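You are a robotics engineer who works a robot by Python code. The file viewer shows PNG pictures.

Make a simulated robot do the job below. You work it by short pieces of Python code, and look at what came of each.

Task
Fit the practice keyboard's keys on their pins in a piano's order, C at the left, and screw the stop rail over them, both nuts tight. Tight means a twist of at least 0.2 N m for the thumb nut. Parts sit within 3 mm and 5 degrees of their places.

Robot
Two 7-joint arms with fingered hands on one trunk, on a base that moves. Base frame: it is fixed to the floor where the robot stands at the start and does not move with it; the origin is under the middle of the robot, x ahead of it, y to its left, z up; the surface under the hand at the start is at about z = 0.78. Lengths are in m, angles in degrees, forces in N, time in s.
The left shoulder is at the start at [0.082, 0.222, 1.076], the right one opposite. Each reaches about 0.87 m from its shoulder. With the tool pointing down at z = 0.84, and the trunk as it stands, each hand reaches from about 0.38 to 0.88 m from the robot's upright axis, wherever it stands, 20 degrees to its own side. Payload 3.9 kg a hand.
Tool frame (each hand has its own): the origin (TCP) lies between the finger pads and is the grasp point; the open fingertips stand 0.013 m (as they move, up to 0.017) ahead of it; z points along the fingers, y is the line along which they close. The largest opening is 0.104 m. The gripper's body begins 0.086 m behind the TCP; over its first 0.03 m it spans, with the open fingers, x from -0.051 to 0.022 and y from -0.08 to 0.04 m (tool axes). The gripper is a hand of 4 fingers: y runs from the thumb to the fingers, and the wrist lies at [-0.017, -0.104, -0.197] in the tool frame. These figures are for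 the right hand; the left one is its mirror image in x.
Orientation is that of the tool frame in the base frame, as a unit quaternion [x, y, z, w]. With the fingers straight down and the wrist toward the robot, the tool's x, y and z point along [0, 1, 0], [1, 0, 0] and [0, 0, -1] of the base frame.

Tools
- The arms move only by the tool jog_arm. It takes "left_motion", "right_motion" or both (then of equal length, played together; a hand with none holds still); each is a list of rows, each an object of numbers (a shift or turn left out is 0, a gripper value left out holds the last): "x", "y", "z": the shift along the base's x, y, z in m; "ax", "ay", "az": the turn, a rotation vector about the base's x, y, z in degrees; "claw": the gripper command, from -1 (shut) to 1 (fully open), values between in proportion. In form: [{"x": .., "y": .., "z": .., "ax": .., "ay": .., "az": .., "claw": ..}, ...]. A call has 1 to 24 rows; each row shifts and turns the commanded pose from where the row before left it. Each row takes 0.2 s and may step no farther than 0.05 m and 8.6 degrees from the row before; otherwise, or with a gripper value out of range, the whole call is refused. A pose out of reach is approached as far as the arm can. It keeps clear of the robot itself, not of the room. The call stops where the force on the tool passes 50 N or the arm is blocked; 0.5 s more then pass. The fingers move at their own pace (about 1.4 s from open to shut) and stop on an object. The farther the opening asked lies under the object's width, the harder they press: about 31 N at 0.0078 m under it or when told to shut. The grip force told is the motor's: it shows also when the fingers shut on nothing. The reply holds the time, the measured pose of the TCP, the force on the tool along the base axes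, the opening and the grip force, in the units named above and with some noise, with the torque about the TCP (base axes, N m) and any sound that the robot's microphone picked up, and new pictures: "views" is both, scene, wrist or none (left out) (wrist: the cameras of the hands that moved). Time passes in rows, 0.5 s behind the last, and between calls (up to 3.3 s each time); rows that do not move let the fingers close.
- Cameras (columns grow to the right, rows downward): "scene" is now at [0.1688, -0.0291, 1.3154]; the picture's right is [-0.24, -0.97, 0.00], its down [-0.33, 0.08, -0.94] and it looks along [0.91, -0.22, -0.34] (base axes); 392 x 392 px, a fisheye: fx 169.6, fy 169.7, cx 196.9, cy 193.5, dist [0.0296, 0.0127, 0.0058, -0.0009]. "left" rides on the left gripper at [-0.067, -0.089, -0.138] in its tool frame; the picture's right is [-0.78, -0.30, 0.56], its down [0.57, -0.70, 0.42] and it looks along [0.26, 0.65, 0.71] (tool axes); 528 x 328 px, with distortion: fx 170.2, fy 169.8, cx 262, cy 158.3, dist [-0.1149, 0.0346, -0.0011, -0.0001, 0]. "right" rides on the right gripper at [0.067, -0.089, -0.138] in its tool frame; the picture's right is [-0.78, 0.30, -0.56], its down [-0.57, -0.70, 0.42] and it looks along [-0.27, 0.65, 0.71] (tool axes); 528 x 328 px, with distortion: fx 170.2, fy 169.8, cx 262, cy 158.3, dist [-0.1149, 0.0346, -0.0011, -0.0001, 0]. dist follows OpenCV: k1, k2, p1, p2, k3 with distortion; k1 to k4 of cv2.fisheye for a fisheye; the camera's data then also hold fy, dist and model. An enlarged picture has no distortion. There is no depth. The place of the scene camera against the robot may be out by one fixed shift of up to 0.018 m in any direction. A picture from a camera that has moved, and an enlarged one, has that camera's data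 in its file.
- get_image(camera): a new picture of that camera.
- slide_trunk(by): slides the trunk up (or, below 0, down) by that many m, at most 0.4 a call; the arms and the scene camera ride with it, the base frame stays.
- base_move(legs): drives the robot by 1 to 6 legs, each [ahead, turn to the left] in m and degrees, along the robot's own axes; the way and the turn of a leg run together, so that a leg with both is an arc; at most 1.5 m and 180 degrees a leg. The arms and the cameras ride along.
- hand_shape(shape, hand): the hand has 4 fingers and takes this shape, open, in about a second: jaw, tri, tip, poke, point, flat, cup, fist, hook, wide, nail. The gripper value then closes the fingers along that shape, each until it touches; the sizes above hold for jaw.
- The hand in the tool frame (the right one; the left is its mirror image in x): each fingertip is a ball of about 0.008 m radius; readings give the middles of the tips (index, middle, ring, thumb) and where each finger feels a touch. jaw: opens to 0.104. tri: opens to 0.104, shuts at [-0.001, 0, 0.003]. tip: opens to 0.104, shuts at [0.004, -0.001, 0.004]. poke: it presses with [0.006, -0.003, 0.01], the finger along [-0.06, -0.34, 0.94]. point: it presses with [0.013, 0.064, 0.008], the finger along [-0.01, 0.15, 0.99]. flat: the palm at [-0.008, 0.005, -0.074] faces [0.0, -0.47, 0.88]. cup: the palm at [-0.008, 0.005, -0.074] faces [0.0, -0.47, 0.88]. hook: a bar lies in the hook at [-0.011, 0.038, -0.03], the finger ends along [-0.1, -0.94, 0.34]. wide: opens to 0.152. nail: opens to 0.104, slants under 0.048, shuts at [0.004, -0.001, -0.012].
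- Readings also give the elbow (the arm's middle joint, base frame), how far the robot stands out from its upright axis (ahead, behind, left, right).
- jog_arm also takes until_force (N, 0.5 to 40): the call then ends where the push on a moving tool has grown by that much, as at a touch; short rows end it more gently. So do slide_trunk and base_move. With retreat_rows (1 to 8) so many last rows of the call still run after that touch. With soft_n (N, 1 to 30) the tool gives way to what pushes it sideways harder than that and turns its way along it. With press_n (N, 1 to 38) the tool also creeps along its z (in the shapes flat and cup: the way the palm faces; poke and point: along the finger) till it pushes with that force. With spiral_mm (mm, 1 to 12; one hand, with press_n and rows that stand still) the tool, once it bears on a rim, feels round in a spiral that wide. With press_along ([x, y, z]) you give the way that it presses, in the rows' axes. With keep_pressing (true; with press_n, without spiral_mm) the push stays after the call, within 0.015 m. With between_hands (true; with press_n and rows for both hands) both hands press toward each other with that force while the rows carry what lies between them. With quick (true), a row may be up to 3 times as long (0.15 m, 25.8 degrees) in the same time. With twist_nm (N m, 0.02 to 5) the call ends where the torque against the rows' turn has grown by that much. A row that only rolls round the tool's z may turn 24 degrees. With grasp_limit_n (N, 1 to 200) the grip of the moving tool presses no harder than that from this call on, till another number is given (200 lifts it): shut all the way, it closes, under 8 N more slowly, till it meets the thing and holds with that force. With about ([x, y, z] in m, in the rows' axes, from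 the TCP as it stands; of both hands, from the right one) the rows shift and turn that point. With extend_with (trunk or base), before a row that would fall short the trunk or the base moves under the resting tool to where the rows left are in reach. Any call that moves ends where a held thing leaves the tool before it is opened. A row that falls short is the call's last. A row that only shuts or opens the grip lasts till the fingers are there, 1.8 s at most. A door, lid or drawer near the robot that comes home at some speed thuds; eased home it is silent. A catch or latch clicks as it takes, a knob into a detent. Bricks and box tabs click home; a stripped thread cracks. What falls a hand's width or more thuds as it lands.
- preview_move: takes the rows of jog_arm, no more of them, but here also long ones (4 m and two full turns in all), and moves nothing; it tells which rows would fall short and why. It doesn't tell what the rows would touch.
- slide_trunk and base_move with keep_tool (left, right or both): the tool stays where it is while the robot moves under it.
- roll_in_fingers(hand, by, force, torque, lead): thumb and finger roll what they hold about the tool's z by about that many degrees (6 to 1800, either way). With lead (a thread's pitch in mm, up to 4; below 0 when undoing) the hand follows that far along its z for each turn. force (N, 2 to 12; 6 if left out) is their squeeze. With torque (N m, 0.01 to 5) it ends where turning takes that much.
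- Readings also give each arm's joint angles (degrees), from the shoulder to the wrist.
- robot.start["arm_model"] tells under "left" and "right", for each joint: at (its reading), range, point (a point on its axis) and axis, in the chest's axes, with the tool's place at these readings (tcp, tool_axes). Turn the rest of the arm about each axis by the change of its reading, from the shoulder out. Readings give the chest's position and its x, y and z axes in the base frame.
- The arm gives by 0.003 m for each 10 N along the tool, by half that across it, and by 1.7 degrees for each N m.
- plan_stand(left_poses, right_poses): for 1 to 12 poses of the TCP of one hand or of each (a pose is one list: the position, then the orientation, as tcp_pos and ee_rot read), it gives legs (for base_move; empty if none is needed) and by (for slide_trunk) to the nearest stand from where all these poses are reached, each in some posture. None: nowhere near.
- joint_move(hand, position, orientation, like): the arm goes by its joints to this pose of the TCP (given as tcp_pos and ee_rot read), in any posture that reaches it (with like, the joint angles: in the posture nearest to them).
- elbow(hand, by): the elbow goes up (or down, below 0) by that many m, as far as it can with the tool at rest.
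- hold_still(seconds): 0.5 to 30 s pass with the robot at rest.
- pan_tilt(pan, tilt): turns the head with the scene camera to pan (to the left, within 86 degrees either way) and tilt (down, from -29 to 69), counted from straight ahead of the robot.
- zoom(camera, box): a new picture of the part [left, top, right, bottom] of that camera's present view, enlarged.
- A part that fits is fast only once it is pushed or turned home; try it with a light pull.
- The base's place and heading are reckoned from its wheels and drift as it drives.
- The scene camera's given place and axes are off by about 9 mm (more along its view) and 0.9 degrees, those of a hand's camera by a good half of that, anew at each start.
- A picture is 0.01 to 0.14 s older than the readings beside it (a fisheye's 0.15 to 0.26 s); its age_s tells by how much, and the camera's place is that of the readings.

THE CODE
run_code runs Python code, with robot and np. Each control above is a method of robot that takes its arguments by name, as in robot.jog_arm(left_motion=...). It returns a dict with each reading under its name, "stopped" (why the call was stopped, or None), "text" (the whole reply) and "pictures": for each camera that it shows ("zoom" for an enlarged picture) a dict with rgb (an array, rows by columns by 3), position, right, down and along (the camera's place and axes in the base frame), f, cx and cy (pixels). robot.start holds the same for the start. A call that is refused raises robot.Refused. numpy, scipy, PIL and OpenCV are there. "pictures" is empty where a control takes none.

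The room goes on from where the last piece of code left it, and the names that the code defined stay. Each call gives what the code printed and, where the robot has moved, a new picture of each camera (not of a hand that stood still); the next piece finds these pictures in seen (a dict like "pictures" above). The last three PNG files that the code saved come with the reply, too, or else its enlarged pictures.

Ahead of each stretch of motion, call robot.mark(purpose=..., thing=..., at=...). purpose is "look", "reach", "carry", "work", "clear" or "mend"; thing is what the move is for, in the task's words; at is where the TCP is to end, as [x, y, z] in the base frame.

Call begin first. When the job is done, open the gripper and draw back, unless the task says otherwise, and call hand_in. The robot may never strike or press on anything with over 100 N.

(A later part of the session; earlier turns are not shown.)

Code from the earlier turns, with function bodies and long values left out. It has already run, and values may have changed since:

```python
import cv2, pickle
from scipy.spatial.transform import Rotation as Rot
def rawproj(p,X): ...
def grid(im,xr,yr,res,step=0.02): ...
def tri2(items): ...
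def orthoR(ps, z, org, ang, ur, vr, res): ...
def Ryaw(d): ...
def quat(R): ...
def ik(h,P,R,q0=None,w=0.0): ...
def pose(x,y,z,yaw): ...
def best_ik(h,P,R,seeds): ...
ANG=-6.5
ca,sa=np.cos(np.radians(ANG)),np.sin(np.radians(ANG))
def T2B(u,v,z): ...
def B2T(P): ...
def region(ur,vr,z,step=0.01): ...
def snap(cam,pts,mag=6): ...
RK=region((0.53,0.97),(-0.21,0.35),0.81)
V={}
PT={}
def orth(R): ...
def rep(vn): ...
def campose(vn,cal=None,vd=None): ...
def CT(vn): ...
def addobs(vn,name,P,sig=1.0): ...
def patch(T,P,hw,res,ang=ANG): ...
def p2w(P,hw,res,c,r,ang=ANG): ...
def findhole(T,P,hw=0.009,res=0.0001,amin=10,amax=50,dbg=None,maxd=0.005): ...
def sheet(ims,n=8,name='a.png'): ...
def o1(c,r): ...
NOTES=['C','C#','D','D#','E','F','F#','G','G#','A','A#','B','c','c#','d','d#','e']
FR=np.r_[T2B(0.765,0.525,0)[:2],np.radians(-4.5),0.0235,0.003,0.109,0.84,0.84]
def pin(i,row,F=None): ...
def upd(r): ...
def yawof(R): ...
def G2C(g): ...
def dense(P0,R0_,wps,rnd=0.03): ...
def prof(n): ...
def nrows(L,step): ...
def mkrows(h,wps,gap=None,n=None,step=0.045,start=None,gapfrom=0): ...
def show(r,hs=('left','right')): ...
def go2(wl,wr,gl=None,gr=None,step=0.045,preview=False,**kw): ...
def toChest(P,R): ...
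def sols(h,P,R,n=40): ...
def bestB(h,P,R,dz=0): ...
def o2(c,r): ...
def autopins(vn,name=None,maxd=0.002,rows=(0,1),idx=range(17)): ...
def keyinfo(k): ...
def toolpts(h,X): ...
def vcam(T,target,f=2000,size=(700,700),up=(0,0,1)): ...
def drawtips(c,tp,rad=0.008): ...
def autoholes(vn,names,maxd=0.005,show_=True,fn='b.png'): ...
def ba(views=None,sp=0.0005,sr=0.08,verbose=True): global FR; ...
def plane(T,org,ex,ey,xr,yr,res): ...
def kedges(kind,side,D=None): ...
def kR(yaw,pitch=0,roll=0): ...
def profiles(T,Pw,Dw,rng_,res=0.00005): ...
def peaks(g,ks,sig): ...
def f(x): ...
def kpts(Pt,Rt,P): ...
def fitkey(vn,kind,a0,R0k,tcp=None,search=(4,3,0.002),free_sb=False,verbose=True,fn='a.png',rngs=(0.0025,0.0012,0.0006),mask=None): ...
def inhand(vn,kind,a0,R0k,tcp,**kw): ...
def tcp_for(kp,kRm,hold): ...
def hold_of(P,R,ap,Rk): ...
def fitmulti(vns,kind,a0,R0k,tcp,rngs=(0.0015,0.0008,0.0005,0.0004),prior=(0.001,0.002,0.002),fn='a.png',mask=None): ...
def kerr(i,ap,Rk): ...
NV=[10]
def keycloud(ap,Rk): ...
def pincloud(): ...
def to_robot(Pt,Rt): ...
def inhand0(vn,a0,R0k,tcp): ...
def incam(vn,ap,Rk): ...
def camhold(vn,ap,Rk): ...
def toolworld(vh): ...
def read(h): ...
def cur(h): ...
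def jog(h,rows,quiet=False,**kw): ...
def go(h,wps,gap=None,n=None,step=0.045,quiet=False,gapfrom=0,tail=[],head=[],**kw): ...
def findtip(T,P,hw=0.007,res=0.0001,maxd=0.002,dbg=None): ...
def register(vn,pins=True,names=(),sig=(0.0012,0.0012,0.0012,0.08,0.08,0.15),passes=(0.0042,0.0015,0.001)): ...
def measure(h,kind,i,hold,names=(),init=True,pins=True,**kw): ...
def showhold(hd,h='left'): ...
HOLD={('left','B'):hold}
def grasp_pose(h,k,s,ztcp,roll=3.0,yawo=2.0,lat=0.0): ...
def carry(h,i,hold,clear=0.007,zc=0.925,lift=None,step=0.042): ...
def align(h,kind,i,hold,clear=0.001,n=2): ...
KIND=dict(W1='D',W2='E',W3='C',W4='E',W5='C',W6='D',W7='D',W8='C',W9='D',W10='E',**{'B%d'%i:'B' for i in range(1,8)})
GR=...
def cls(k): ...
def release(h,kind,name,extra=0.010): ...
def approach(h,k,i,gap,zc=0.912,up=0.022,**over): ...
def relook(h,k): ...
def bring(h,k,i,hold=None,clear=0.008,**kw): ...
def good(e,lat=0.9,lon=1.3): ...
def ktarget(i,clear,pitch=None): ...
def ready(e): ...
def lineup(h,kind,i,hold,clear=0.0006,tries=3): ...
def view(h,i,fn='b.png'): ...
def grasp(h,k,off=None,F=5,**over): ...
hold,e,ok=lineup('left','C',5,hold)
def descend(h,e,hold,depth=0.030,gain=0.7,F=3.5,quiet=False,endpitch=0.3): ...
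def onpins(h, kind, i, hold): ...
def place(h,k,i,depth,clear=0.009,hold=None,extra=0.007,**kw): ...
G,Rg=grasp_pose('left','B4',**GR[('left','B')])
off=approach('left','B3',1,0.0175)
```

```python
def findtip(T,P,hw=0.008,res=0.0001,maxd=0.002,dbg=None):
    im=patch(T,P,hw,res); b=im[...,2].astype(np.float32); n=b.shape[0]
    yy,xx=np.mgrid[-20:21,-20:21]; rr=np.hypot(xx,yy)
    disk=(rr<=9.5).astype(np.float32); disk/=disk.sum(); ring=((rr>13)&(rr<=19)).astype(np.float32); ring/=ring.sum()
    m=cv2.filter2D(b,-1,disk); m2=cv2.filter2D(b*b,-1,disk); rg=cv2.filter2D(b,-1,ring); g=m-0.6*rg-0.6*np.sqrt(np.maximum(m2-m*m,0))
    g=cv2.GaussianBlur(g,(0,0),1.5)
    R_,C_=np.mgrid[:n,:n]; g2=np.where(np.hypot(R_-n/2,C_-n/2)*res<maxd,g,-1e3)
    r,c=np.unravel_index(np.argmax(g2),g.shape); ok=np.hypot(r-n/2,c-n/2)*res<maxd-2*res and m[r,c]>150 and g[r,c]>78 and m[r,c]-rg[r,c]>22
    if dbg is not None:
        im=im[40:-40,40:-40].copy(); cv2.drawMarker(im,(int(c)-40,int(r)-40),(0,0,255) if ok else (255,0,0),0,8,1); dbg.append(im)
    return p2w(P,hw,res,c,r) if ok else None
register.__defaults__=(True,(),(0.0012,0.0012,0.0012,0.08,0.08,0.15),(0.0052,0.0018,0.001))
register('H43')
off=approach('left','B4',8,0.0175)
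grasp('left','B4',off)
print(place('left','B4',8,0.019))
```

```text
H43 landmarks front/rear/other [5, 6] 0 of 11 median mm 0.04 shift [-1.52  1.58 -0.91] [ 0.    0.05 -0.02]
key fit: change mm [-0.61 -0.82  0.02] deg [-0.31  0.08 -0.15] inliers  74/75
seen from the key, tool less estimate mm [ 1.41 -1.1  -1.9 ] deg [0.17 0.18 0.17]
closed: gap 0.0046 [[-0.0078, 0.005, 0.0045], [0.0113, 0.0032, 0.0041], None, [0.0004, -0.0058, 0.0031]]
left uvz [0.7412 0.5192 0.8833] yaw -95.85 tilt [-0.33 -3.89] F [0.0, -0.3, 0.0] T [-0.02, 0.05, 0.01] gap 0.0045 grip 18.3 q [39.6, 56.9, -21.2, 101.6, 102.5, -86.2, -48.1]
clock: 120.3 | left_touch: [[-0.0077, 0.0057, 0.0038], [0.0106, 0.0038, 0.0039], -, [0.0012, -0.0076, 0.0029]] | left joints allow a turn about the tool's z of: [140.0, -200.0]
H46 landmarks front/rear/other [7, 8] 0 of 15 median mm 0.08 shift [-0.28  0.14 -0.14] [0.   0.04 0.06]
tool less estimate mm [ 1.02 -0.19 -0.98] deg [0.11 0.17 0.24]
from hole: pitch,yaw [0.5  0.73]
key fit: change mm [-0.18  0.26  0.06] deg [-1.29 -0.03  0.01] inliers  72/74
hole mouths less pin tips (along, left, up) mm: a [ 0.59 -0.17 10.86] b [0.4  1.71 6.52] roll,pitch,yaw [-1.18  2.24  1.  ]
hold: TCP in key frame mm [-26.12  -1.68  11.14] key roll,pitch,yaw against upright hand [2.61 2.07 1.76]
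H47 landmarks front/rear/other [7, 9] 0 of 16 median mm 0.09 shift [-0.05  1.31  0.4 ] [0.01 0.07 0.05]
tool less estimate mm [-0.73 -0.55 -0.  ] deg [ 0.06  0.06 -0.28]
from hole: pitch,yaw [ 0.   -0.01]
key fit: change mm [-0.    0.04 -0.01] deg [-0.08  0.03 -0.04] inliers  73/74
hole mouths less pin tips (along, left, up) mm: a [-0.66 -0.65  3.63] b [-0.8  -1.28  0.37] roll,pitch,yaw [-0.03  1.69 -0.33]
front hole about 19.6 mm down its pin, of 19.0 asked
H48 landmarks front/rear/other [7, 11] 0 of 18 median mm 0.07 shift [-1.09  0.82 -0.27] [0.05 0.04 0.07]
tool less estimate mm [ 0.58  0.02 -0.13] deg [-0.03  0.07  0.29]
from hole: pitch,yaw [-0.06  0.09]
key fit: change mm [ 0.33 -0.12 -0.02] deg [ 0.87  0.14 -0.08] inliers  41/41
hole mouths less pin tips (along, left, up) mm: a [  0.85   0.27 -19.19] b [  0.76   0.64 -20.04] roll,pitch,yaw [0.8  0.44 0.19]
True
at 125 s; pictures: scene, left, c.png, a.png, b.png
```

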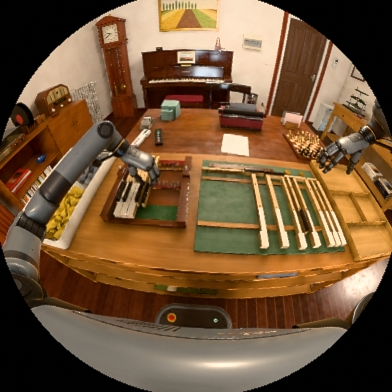

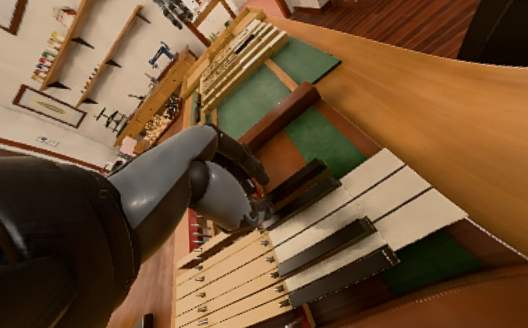

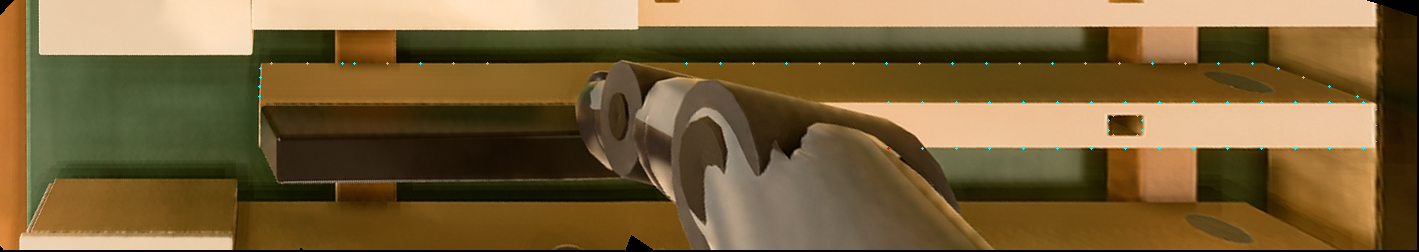

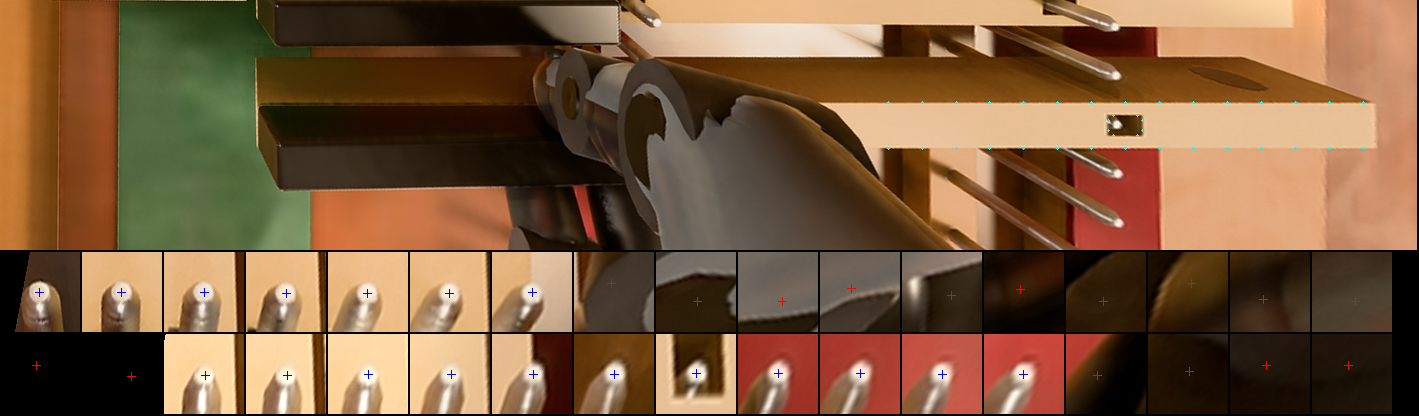

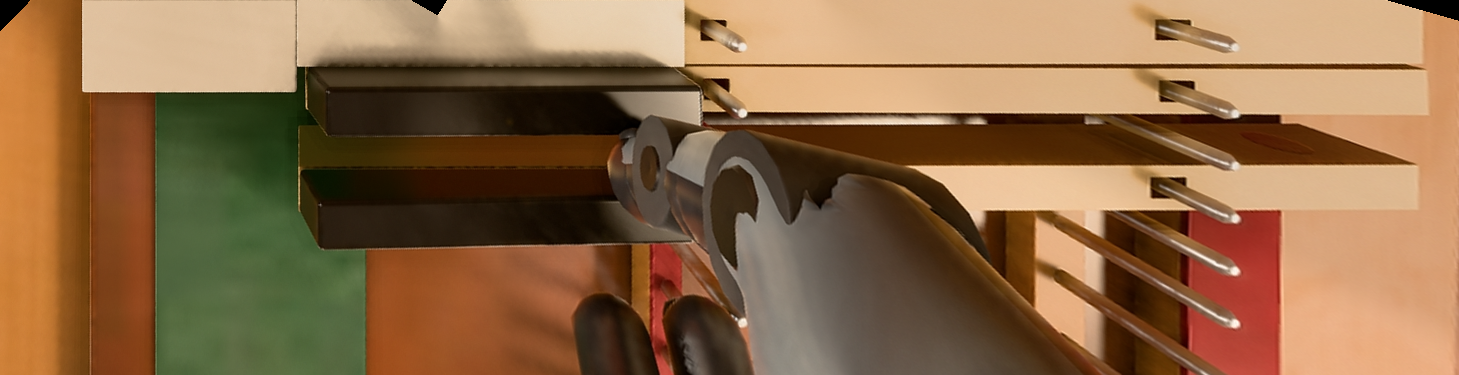

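```python
Fm=kR(np.degrees(FR[2])); F0=np.r_[FR[:2],0]
def FP(s,t,z): return F0+Fm@[s,t,0]+[0,0,z]
def B2F(P): return (np.asarray(P)-F0)@Fm
def tri_o(items):
    return tri2([(campose(vn)[1],P) for vn,P in items])
# planes through the frame: rectified views at trial heights around both posts
ims=[]
for t0 in (0.135,-0.135):
    for vn in ('L1','L2','R1','S2'):
        ims.append(plane(CT(vn),FP(0.075,t0,0.85),-Fm[:,1],Fm[:,0],(-0.035,0.035),(-0.04,0.04),0.0002))
sheet(ims,4,'a.png')
for vn in ('L1','L2','R1','S2'): print(vn,B2F(campose(vn)[1]))
```

```text
L1 [-0.1554  0.065   1.2278]
L2 [-0.1361  0.0363  1.1171]
R1 [-0.1642 -0.1793  1.2125]
S2 [-0.4343 -0.1879  1.2588]
at 125 s; pictures: a.png
```

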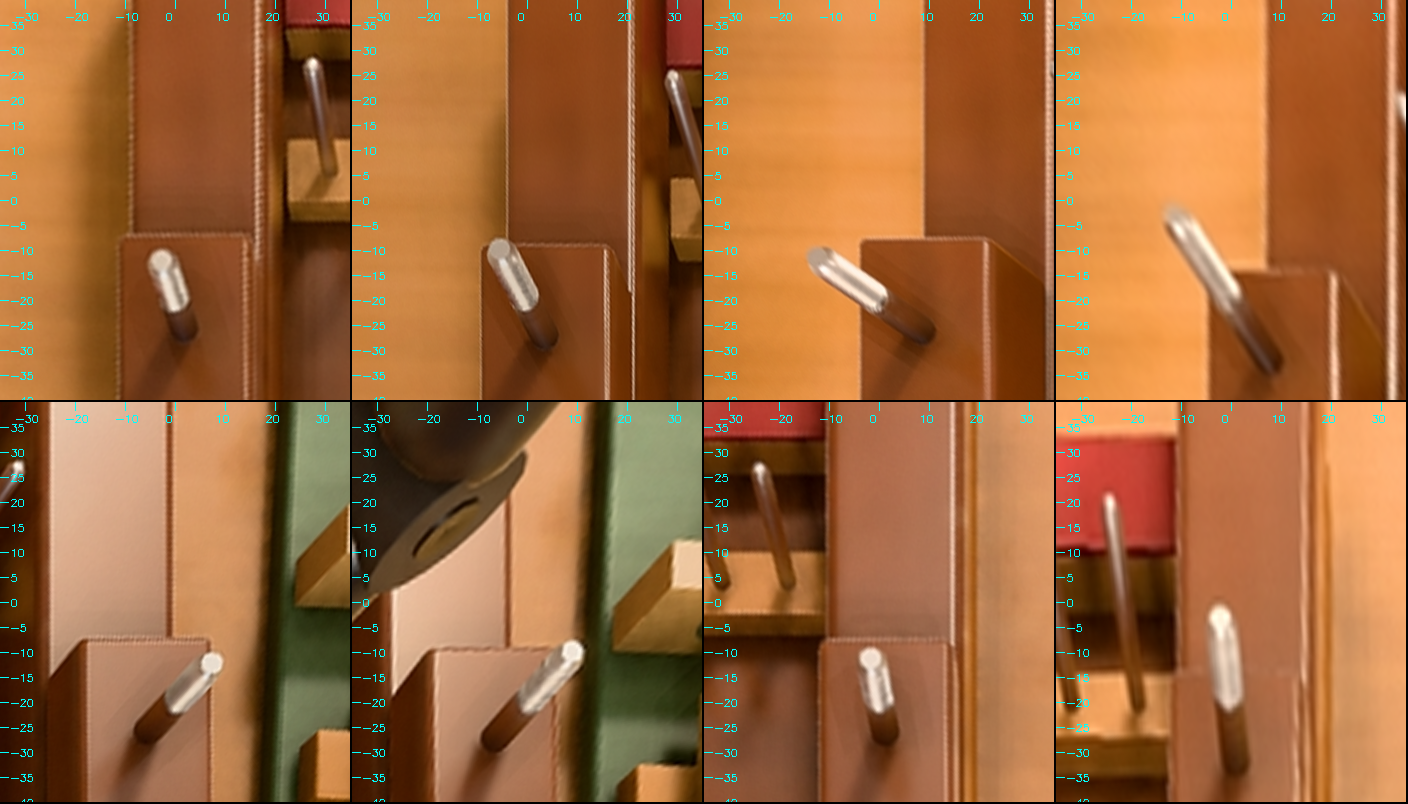

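```python
def px(t0,c,r): return FP(0.075,t0,0.85)-Fm[:,1]*(-0.035+c*0.0002)+Fm[:,0]*(0.04-r*0.0002)
res_={}
for nm_,t0,d_ in [('studL',0.135,dict(L1=(162,261),L2=(148,249),R1=(115,260),S2=(121,216))),('studR',-0.135,dict(L1=(211,261),L2=(221,249),R1=(166,257),S2=(164,213))),
  ('baseL',0.135,dict(L1=(185,330),L2=(193,336),R1=(219,330),S2=(214,362))),('baseR',-0.135,dict(L1=(146,331),L2=(141,339),R1=(182,332),S2=(181,360))),
  ('postL',0.135,dict(L1=(121,235),L2=(131,245),R1=(158,239))),('thrL',0.135,dict(L1=(176,300),L2=(174,299),R1=(171,300)))]:
    X,e_=tri_o([(vn,px(t0,*c)) for vn,c in d_.items()]); res_[nm_]=X; print(nm_,B2F(X),e_)
# cheek outer top edge
A=[];b=[]
for vn,c in dict(L1=132,L2=155,R1=220,S2=211).items():
    o=B2F(campose(vn)[1]); q=B2F(px(0.135,c,100)); k=(q[1]-o[1])/(q[2]-o[2]); A.append([1,-k]); b.append(q[1]-k*q[2])
print('cheek outer edge t,z',np.linalg.lstsq(np.array(A),np.array(b),rcond=None)[0], 'C pin t',B2F(pin(0,0)))
PT['studL'],PT['studR']=res_['studL'],res_['studR']; print(np.linalg.norm(PT['studL']-PT['studR']),np.linalg.norm(PT['railL']-PT['railR']))
```

```text
studL [0.0549 0.1349 0.8635] [0.0001, 0.0002, 0.0003, 0.0003]
studR [ 0.0549 -0.1348  0.8639] [0.0002, 0.0001, 0.0002, 0.0002]
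baseL [0.0549 0.135  0.8396] [0.0002, 0.0001, 0.0003, 0.0002]
baseR [ 0.0548 -0.1349  0.8394] [0.0003, 0.0002, 0.0002, 0.0004]
postL [0.0744 0.1482 0.8389] [0.0001, 0.0001, 0.0001]
thrL [0.0542 0.1346 0.8514] [0.0001, 0.0001, 0.0]
cheek outer edge t,z [0.1496 0.822 ] C pin t [0.     0.1089 0.8384]
0.26971980853243843 0.26962091214586753
at 125 s; pictures: none, as the robot has not moved
```

```python
GR[('left','W')].update(s=0.0215,lat=-0.001)
off=approach('left','W5',0,0.026)
grasp('left','W5',off)
print(place('left','W5',0,0.0128,extra=0.005))
```

```text
key fit: change mm [ 0.26 -0.5   0.82] deg [ 0.07 -0.04  0.  ] inliers  94/97
seen from the key, tool less estimate mm [ 0.1  -0.52  0.12] deg [ 0.13 -0.22 -0.05]
closed: gap 0.0114 [[-0.0079, 0.0081, 0.0039], [0.0109, 0.0081, 0.0038], None, [0.0006, -0.0086, 0.0033]]
left uvz [0.7879 0.6308 0.8695] yaw -98.06 tilt [-4.07 -3.32] F [0.1, -0.1, -1.2] T [-0.04, 0.01, -0.01] gap 0.0106 grip 18.0 q [48.5, 55.0, -22.2, 72.7, 104.3, -99.6, -68.4]
clock: 135.4 | left_touch: [[-0.0079, 0.0088, 0.0046], [0.0108, 0.007, 0.0042], -, [-0.0001, -0.0079, 0.0035]] | left joints allow a turn about the tool's z of: [50.0, -260.0]
H51 landmarks front/rear/other [13, 0] 0 of 13 median mm 0.05 shift [-0.18  0.4  -0.43] [0.03 0.   0.02]
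tool less estimate mm [-0.68 -0.21 -0.7 ] deg [-0.21 -0.46 -0.41]
from hole: pitch,yaw [0.5 0.8]
key fit: change mm [ 2.38  0.06 -0.12] deg [ 0.61  1.43 -1.24] inliers  86/97
hole mouths less pin tips (along, left, up) mm: a [ 1.38  0.38 11.82] b [ 1.12 -1.25  5.93] roll,pitch,yaw [ 0.43  3.06 -0.86]
hold: TCP in key frame mm [21.5  -0.07 -1.14] key roll,pitch,yaw against upright hand [ 4.26 -0.1   2.94]
H52 landmarks front/rear/other [14, 0] 0 of 14 median mm 0.05 shift [0.76 0.57 0.43] [-0.   -0.01  0.07]
tool less estimate mm [0.38 1.35 1.04] deg [0.1  0.58 0.11]
from hole: pitch,yaw [-0.02  0.09]
key fit: change mm [-0.01  0.04  0.03] deg [ 0.06  0.06 -0.09] inliers  90/97
hole mouths less pin tips (along, left, up) mm: a [0.34 1.38 4.99] b [0.17 1.59 0.72] roll,pitch,yaw [0.11 2.22 0.11]
H53 landmarks front/rear/other [14, 0] 0 of 14 median mm 0.05 shift [0.54 0.68 0.54] [-0.01 -0.01 -0.02]
tool less estimate mm [-0.17  0.05  0.29] deg [ 0.13 -0.37  0.06]
from hole: pitch,yaw [-0.02  0.04]
key fit: change mm [ 0.   -0.03 -0.04] deg [-0.01 -0.   -0.04] inliers  86/97
hole mouths less pin tips (along, left, up) mm: a [0.13 0.32 4.05] b [0.01 0.51 1.47] roll,pitch,yaw [0.18 1.34 0.1 ]
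front hole about 12.4 mm down its pin, of 12.8 asked
H54 landmarks front/rear/other [14, 1] 0 of 15 median mm 0.04 shift [-0.9   2.04  0.09] [-0.02  0.04 -0.02]
tool less estimate mm [ 0.29 -0.56 -0.38] deg [-0.03  0.26  0.08]
from hole: pitch,yaw [ 0.33 -0.01]
key fit: change mm [0.06 0.32 0.1 ] deg [-0.24  0.12 -0.29] inliers  57/63
hole mouths less pin tips (along, left, up) mm: a [  0.34  -0.16 -12.82] b [  0.24  -0.53 -14.75] roll,pitch,yaw [-0.12  1.   -0.19]
True
at 140 s; pictures: scene, left, c.png, a.png, b.png
```

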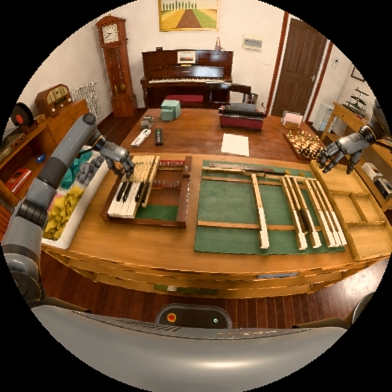

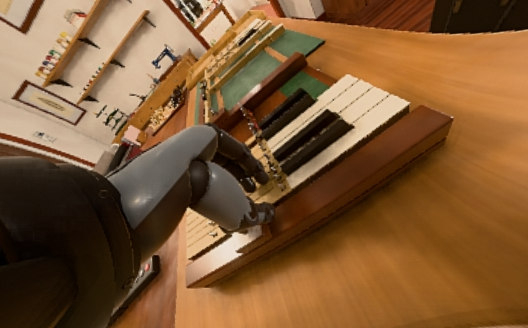

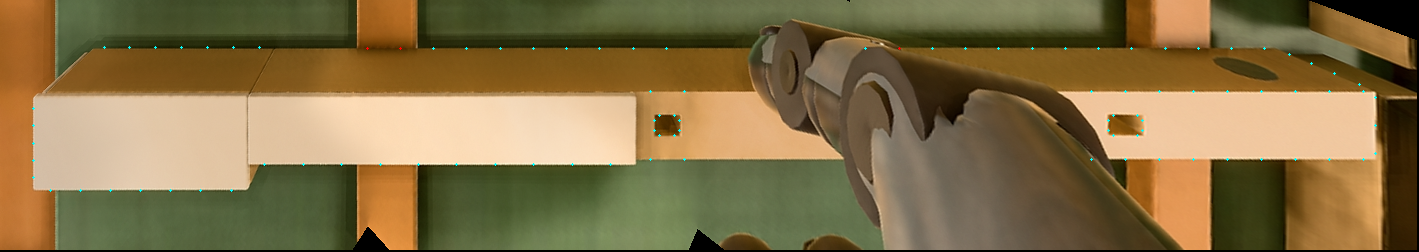

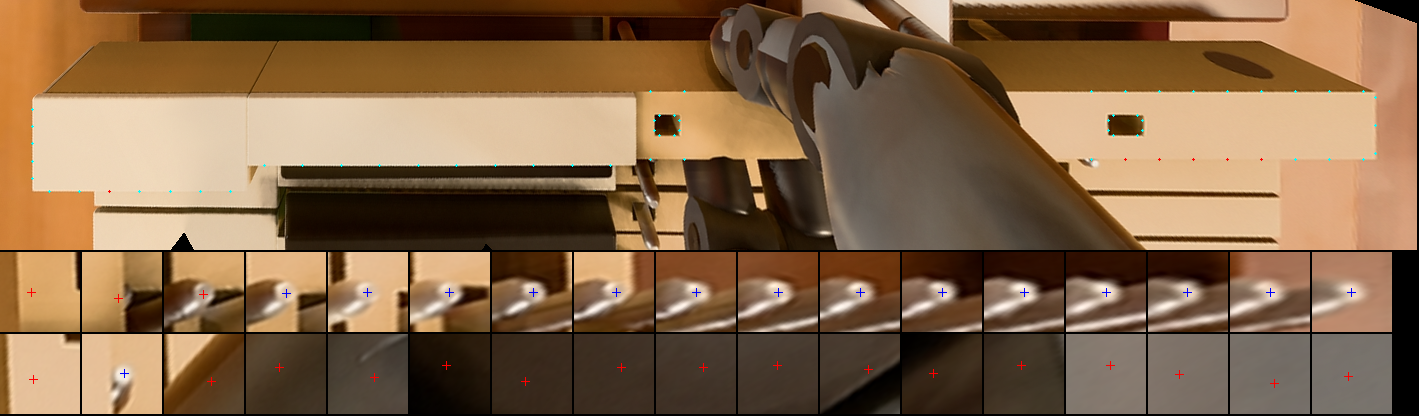

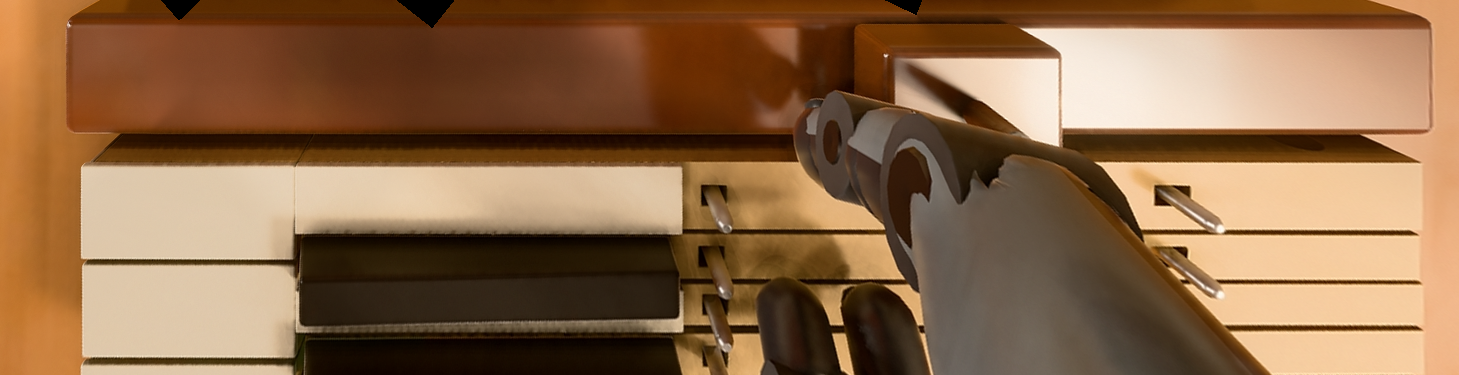

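```python
GR[('left','W')].update(s=0.023)
off=approach('left','W4',11,0.026)
grasp('left','W4',off)
print(place('left','W4',11,0.026,extra=0.006))
```

```text
key fit: change mm [ 0.01 -0.92 -0.13] deg [ 0.07 -0.13 -0.01] inliers  94/97
seen from the key, tool less estimate mm [ 0.22 -0.62 -1.16] deg [ 0.02 -0.36  0.25]
closed: gap 0.0109 [[-0.0073, 0.0073, 0.0035], [0.0111, 0.0072, 0.0028], None, [0.0011, -0.0089, 0.0028]]
left uvz [0.7896 0.4835 0.8696] yaw -97.75 tilt [-2.16 -4.13] F [0.0, 0.4, -0.6] T [0.0, 0.0, 0.02] gap 0.0108 grip 18.3 q [49.2, 46.4, -27.1, 86.8, 98.2, -88.5, -52.5]
clock: 150.2 | left_touch: [[-0.0067, 0.007, 0.0043], [0.0106, 0.007, 0.0037], -, [0.0012, -0.0089, 0.0034]] | left joints allow a turn about the tool's z of: [120.0, -210.0]
H57 landmarks front/rear/other [5, 5] 0 of 10 median mm 0.08 shift [0.22 1.35 0.54] [ 0.02  0.   -0.  ]
tool less estimate mm [ 0.65 -0.3  -0.57] deg [ 0.07 -0.4  -0.24]
from hole: pitch,yaw [ 0.05 -0.89]
key fit: change mm [-1.13  1.27  0.3 ] deg [-1.38 -0.4  -0.42] inliers  90/97
hole mouths less pin tips (along, left, up) mm: a [-0.09  1.14 11.56] b [-0.23 -1.83  9.89] roll,pitch,yaw [-1.29  0.88 -1.54]
hold: TCP in key frame mm [22.65 -1.34 -1.48] key roll,pitch,yaw against upright hand [ 2.94 -0.41  1.62]
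H58 landmarks front/rear/other [7, 5] 0 of 12 median mm 0.05 shift [ 0.08  0.29 -0.63] [-0.02  0.05 -0.08]
tool less estimate mm [-0.16 -0.28  0.16] deg [-0.26 -0.12  0.01]
from hole: pitch,yaw [-0.05  0.1 ]
key fit: change mm [-0.01  0.   -0.  ] deg [ 0.06  0.03 -0.08] inliers  92/97
hole mouths less pin tips (along, left, up) mm: a [-0.   -0.35  3.77] b [-0.12 -0.3   1.01] roll,pitch,yaw [-0.19  1.43  0.03]
front hole about 25.5 mm down its pin, of 26.0 asked
H59 landmarks front/rear/other [8, 8] 0 of 16 median mm 0.09 shift [ 1.57 -0.17  0.59] [-0.04  0.1  -0.02]
tool less estimate mm [-0.65  0.13 -0.31] deg [0.02 0.22 0.31]
from hole: pitch,yaw [ 0.11 -0.1 ]
key fit: change mm [-0.17 -0.33 -0.27] deg [0.62 0.76 0.13] inliers  58/63
hole mouths less pin tips (along, left, up) mm: a [ -0.96  -0.22 -26.13] b [ -1.08   0.44 -28.81] roll,pitch,yaw [0.43 1.39 0.34]
True
at 155 s; pictures: scene, left, c.png, a.png, b.png
```

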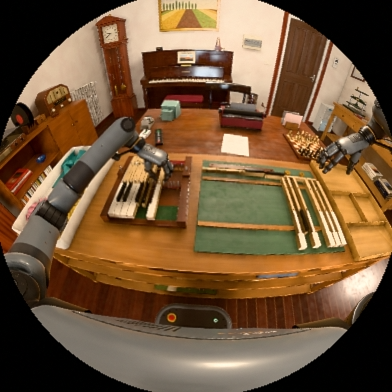

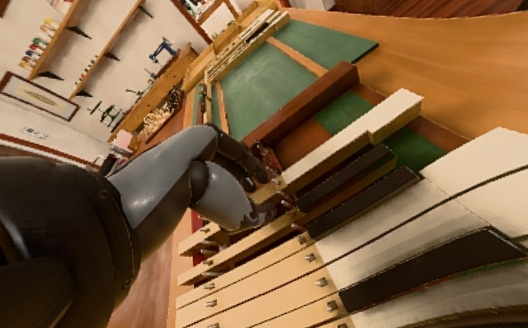

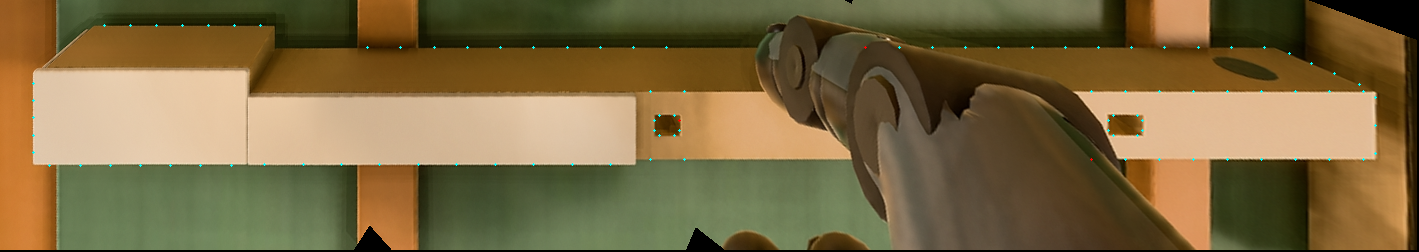

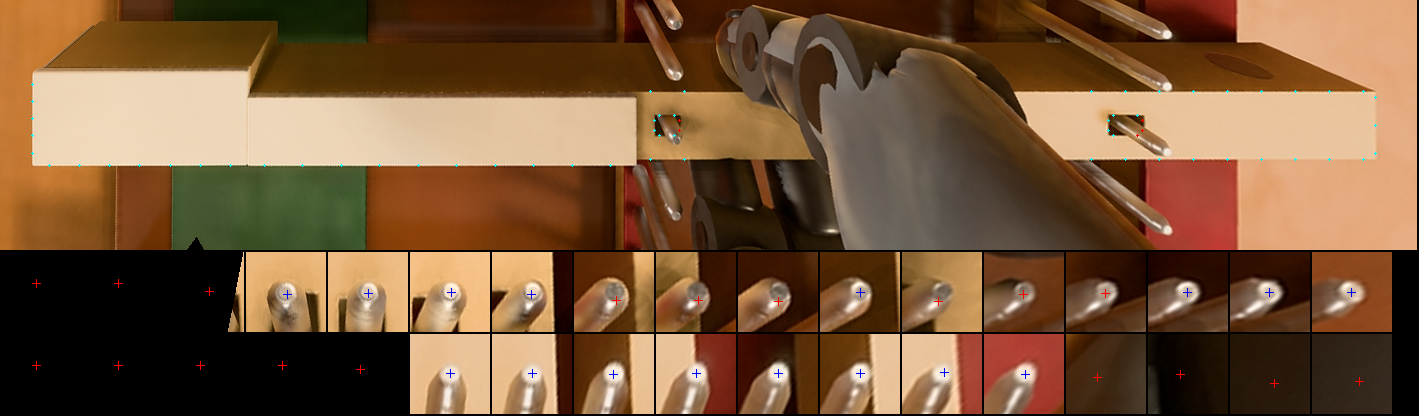

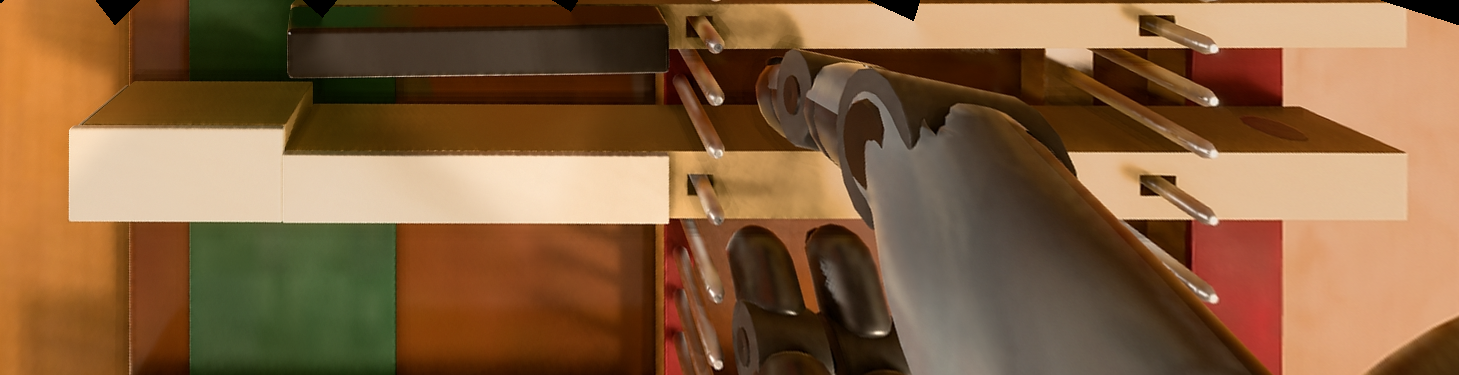

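```python
G,Rg=grasp_pose('left','B6',**GR[('left','B')]); print(B2T(G),yawof(Rg))
pv=robot.preview_move(left_motion=mkrows('left',[(np.r_[cur('left')[0][:2],0.915],None),(np.r_[G[:2],0.907],Rg),(G,None),(np.r_[G[:2],0.925],None)],n=24))['text'].split('\n')[0]; print(pv)
if pv.startswith('every'):
    off=approach('left','B6',10,0.019)
```

```text
[0.889  0.1327 0.819 ] -8.849577756107571
every row is in reach
key fit: change mm [-0.27 -2.11 -0.01] deg [-1.73 -0.54  1.41] inliers  11/75
seen from the key, tool less estimate mm [-2.55 -2.44 -1.34] deg [-0.15  0.04 -1.68]
at 159 s; pictures: scene, left, c.png
```

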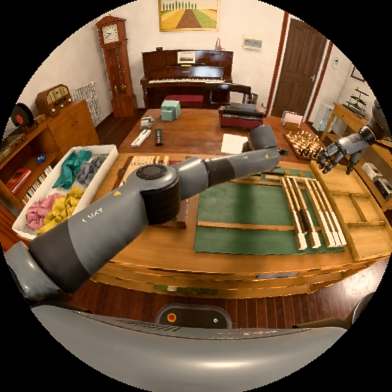

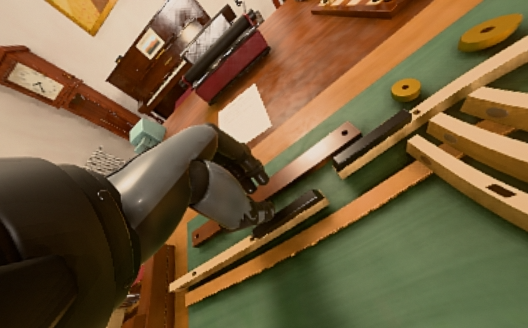

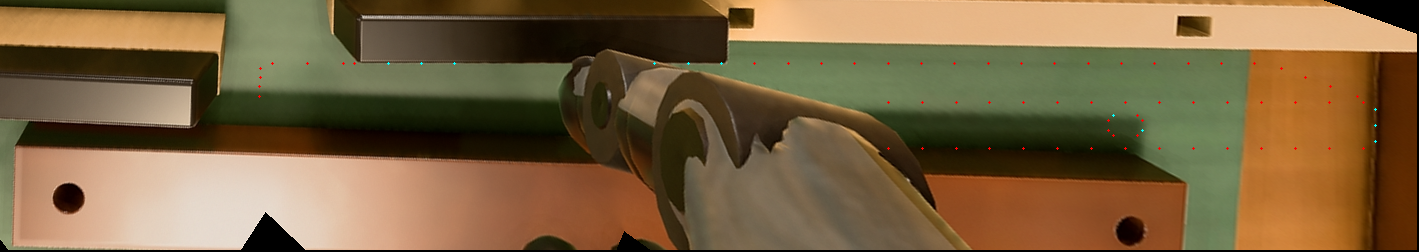

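```python
NV[0]+=1; vh='H%d'%NV[0]; V[vh]=snap('left',region((0.80,0.96),(-0.21,0.36),0.805))
V['S20']=snap('scene',RK)
ur=(0.78,0.97);vr=(-0.23,0.38);res=0.0004
ims=[]
for vn in (vh,'S20','L2'):
    im=grid(orthoR(CT(vn),0.8075,(0,0),ANG,ur,vr,res),ur,vr,res,0.02); o=campose(vn)[1]
    for n in ['B6a','B6b','B7b','railL','railR','nut1','nut2','W6b','B5b','W7b','W8b','W9b','W10b']:
        q=B2T(o+(PT[n]-o)*(0.8075-o[2])/(PT[n][2]-o[2])); cv2.drawMarker(im,(int((vr[1]-q[1])/res),int((ur[1]-q[0])/res)),(0,255,255),0,14,1)
    ims.append(im)
sheet(ims,1,'a.png'); print(B2T(read('left')[0]),B2T(cur('left')[0]))
```

```text
[0.8882 0.1313 0.84  ] [0.889  0.1327 0.841 ]
at 159 s; pictures: a.png
```

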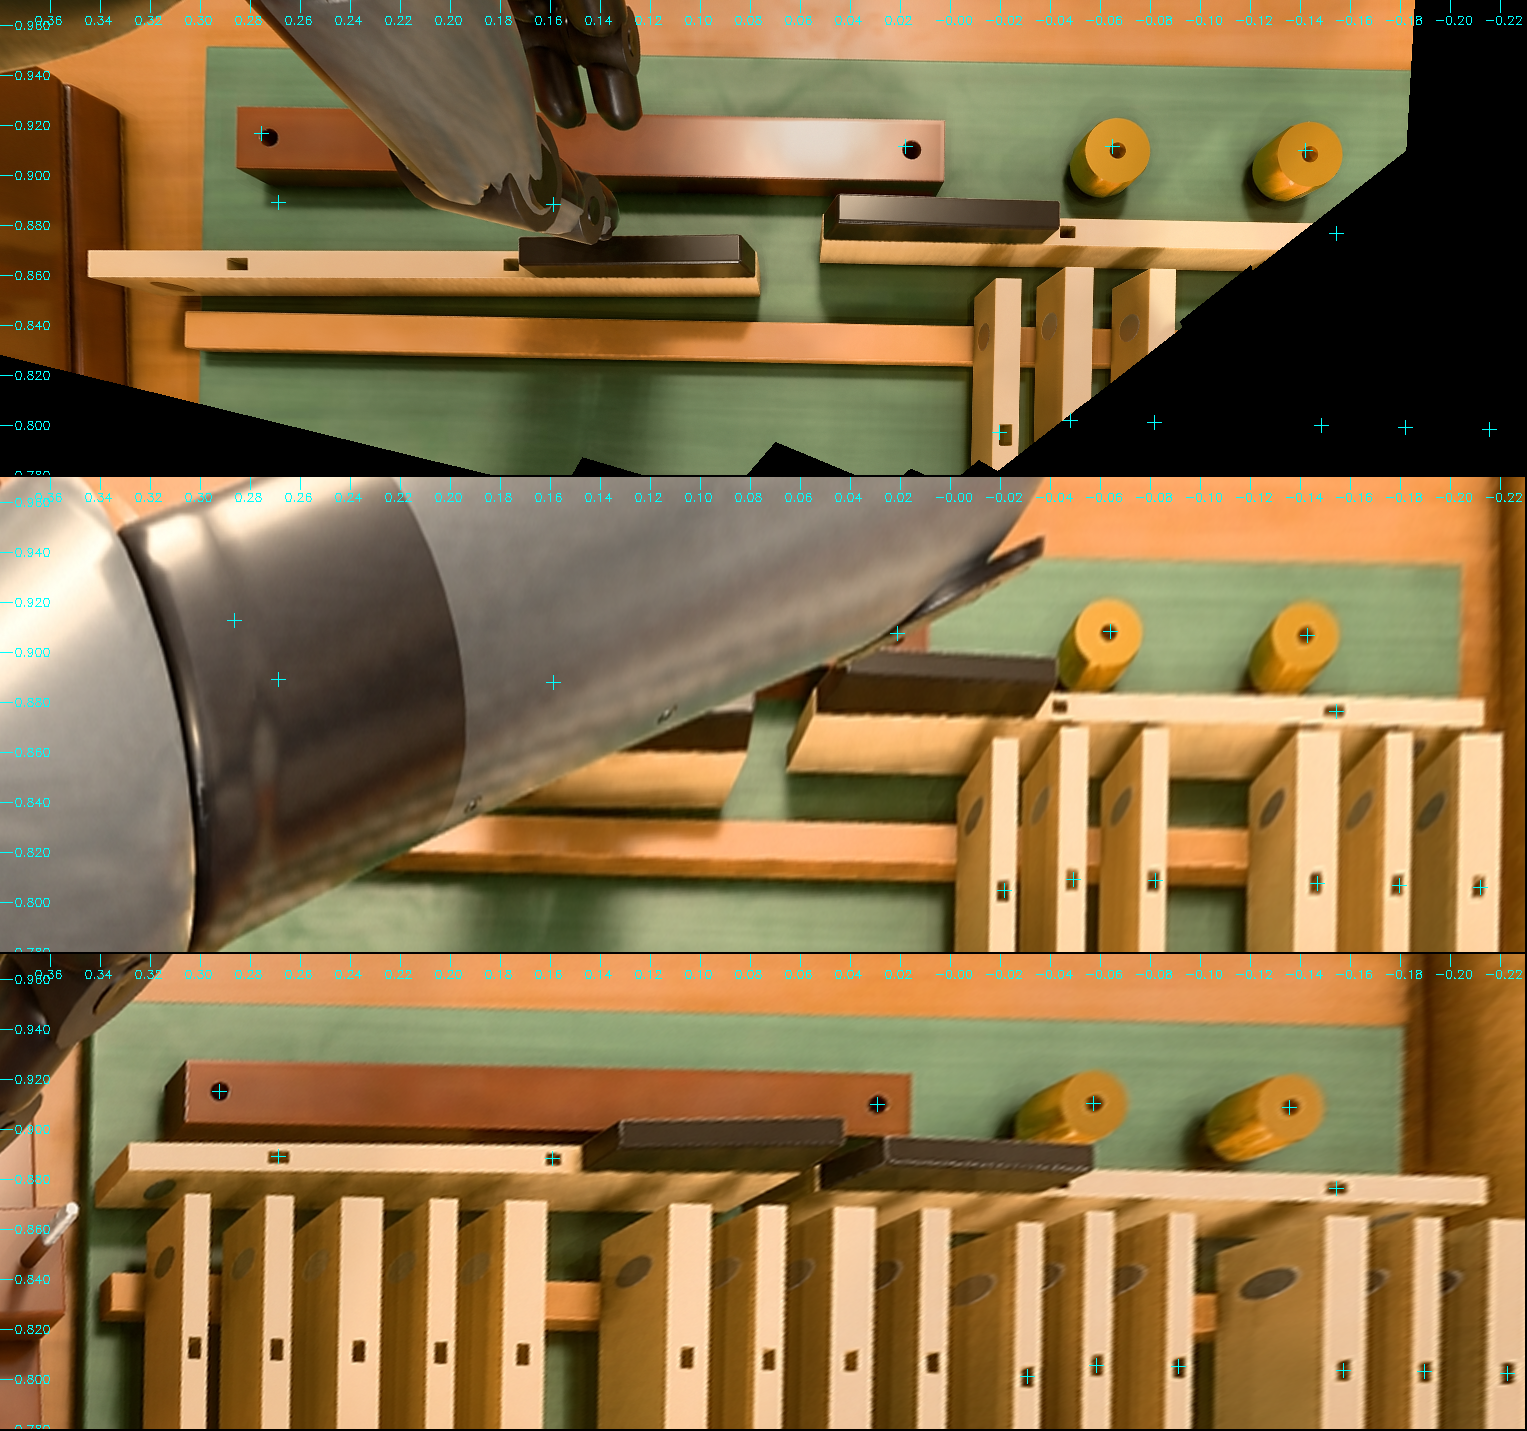

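```python
def raw_ortho(vn,z,ur,vr,res):
    p=V[vn]['raw']; us=np.arange(ur[1],ur[0],-res); vs=np.arange(vr[1],vr[0],-res); Vv,U=np.meshgrid(vs,us)
    P=np.stack([U*ca-Vv*sa,U*sa+Vv*ca,np.full_like(U,z)],-1); R,o=campose(vn); q=dict(p,position=o,right=R[0],down=R[1],along=R[2])
    uv=rawproj(q,P.reshape(-1,3)).reshape(U.shape+(2,)).astype(np.float32); im=cv2.remap(p['rgb'],uv[...,0],uv[...,1],cv2.INTER_CUBIC)
    for n in ['B6a','B6b','railL']:
        t=B2T(PT[n]); cv2.drawMarker(im,(int((vr[1]-t[1])/res),int((ur[1]-t[0])/res)),(0,255,255),0,8,1)
    cv2.putText(im,vn,(3,14),0,0.5,(255,255,255),1); return im
ks=[k for k in V if k[0]=='H']; print(ks)
sheet([raw_ortho(k,0.8075,(0.80,0.96),(0.0,0.38),0.001) for k in ks if int(k[1:]) in (17,21,28,34,40,45,50,56,57,58,59,61)],3,'a.png')
T=CT(vh); fa=findhole(T,T2B(0.8645,0.176,0.8075),amin=15); fb=findhole(T,T2B(0.865,0.285,0.8075),amin=15); print(fa,fb)
```

```text
['H11', 'H12', 'H13', 'H14', 'H15', 'H16', 'H17', 'H18', 'H19', 'H20', 'H21', 'H22', 'H23', 'H24', 'H25', 'H26', 'H27', 'H28', 'H29', 'H30', 'H31', 'H32', 'H33', 'H34', 'H35', 'H36', 'H37', 'H38', 'H39', 'H40', 'H41', 'H42', 'H43', 'H44', 'H45', 'H46', 'H47', 'H48', 'H49', 'H50', 'H51', 'H52', 'H53', 'H54', 'H55', 'H56', 'H57', 'H58', 'H59', 'H60', 'H61', 'H62']
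None (array([0.8913, 0.1855, 0.8075]), (np.float64(8.25247279782604), np.float64(4.8990451864124696), np.float64(40.650000000000006)))
at 159 s; pictures: a.png
```

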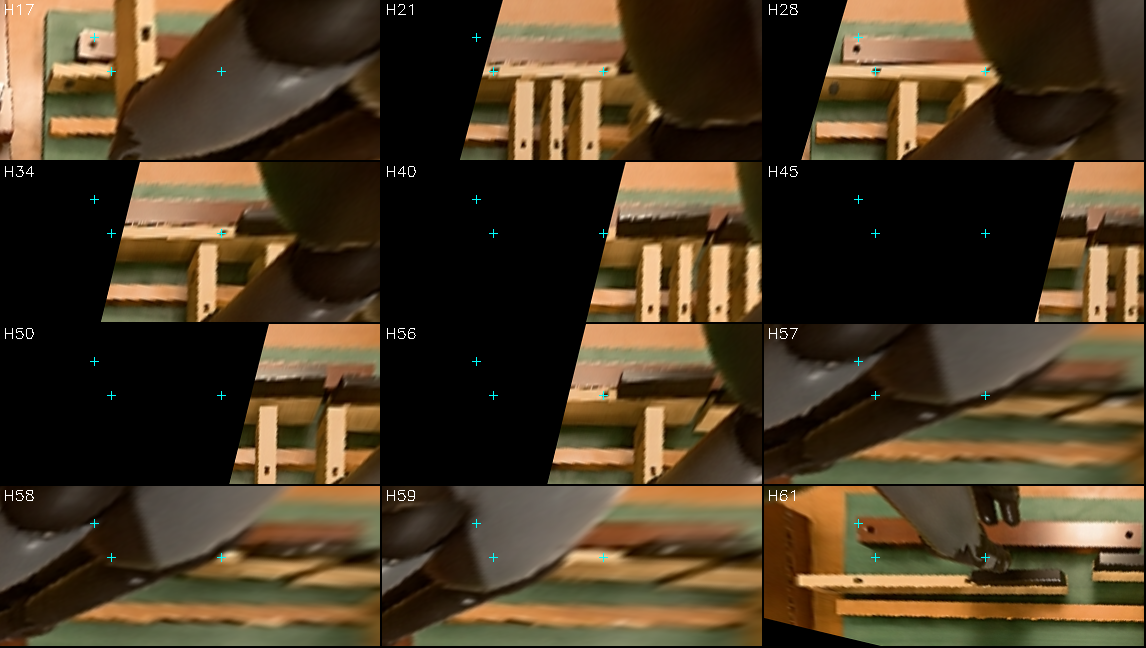

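```python
def relook(h,k):
    a,d,y=keyinfo(k); NV[0]+=1; vh='H%d'%NV[0]; V[vh]=snap(h,keycloud(a,kR(y))); Pw,Rw=toolworld(vh)
    ap,Rk=fitmulti([vh],KIND[k],a,kR(y),Pw,rngs=(0.003,0.0018,0.001,0.0005,0.0004),prior=(0.002,0.002,0.0012),fn='c.png')
    if fitmulti.frac<0.7: raise RuntimeError('key not where expected')
    yk=np.degrees(np.arctan2(Rk[1,0],Rk[0,0])); dR=Rot.from_euler('z',y-yk,degrees=True).as_matrix()
    Pn,Rn=a+dR@(Pw-ap),dR@Rw; P,R=cur(h)
    print('seen from the key, tool less estimate mm',np.round(B2T(Pn-P)*1e3,2),'deg',np.round(Rot.from_matrix(Rn@R.T).as_rotvec(degrees=True),2))
    return Pn-P,y-yk+yawof(Rw)-yawof(R)
import io,contextlib,re
_fm=fitmulti
def fitmulti(*a,**k):
    s=io.StringIO()
    with contextlib.redirect_stdout(s): o=_fm(*a,**k)
    t=s.getvalue(); print(t,end=''); m=re.search(r'inliers\s+(\d+)/(\d+)',t); fitmulti.frac=int(m.group(1))/int(m.group(2)); return o
def setkey(k,ap,Rk):
    y=np.arctan2(Rk[1,0],Rk[0,0]); z=PT[k+'b'][2]; PT[k+'a']=np.r_[ap[:2],z]; PT[k+'b']=PT[k+'a']+0.11*np.array([np.cos(y),np.sin(y),0])
Pw,Rw=toolworld(vh); R1=kR(83.5); a1=fb[0]-R1[:,0]*0.11
V[vh]['tiles']+=snap('left',keycloud(a1,R1))['tiles']
ap,Rk=fitmulti([vh],'B',a1,R1,Pw+[0,0,0],rngs=(0.003,0.0018,0.001,0.0005,0.0004),prior=(0.002,0.002,0.0012),fn='a.png')
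P,R=cur('left'); ap=ap-(Pw-P); print(B2T(ap),Rot.from_matrix(Rk).as_euler('ZYX',degrees=True))
if fitmulti.frac>0.75:
    setkey('B6',ap,Rk); G,Rg=grasp_pose('left','B6',**GR[('left','B')])
    robot.mark(purpose='reach',thing='black key for A#',at=list(G))
    r=go('left',[(G+[0,0,0.021],Rg)],step=0.02,tail=[{'x':0}],quiet=True)
    off=relook('left','B6')
```

```text
key fit: change mm [0.24 0.46 0.1 ] deg [-0.3   0.07 -0.15] inliers  75/78
[0.8639 0.1779 0.8085] [83.3514  0.0718 -0.3005]
key fit: change mm [-2.17 -0.68  0.02] deg [-0.3   0.09 -0.1 ] inliers  73/75
seen from the key, tool less estimate mm [ 0.72  0.11 -0.63] deg [-0.13 -0.03  0.13]
at 160 s; pictures: scene, left, a.png, c.png
```

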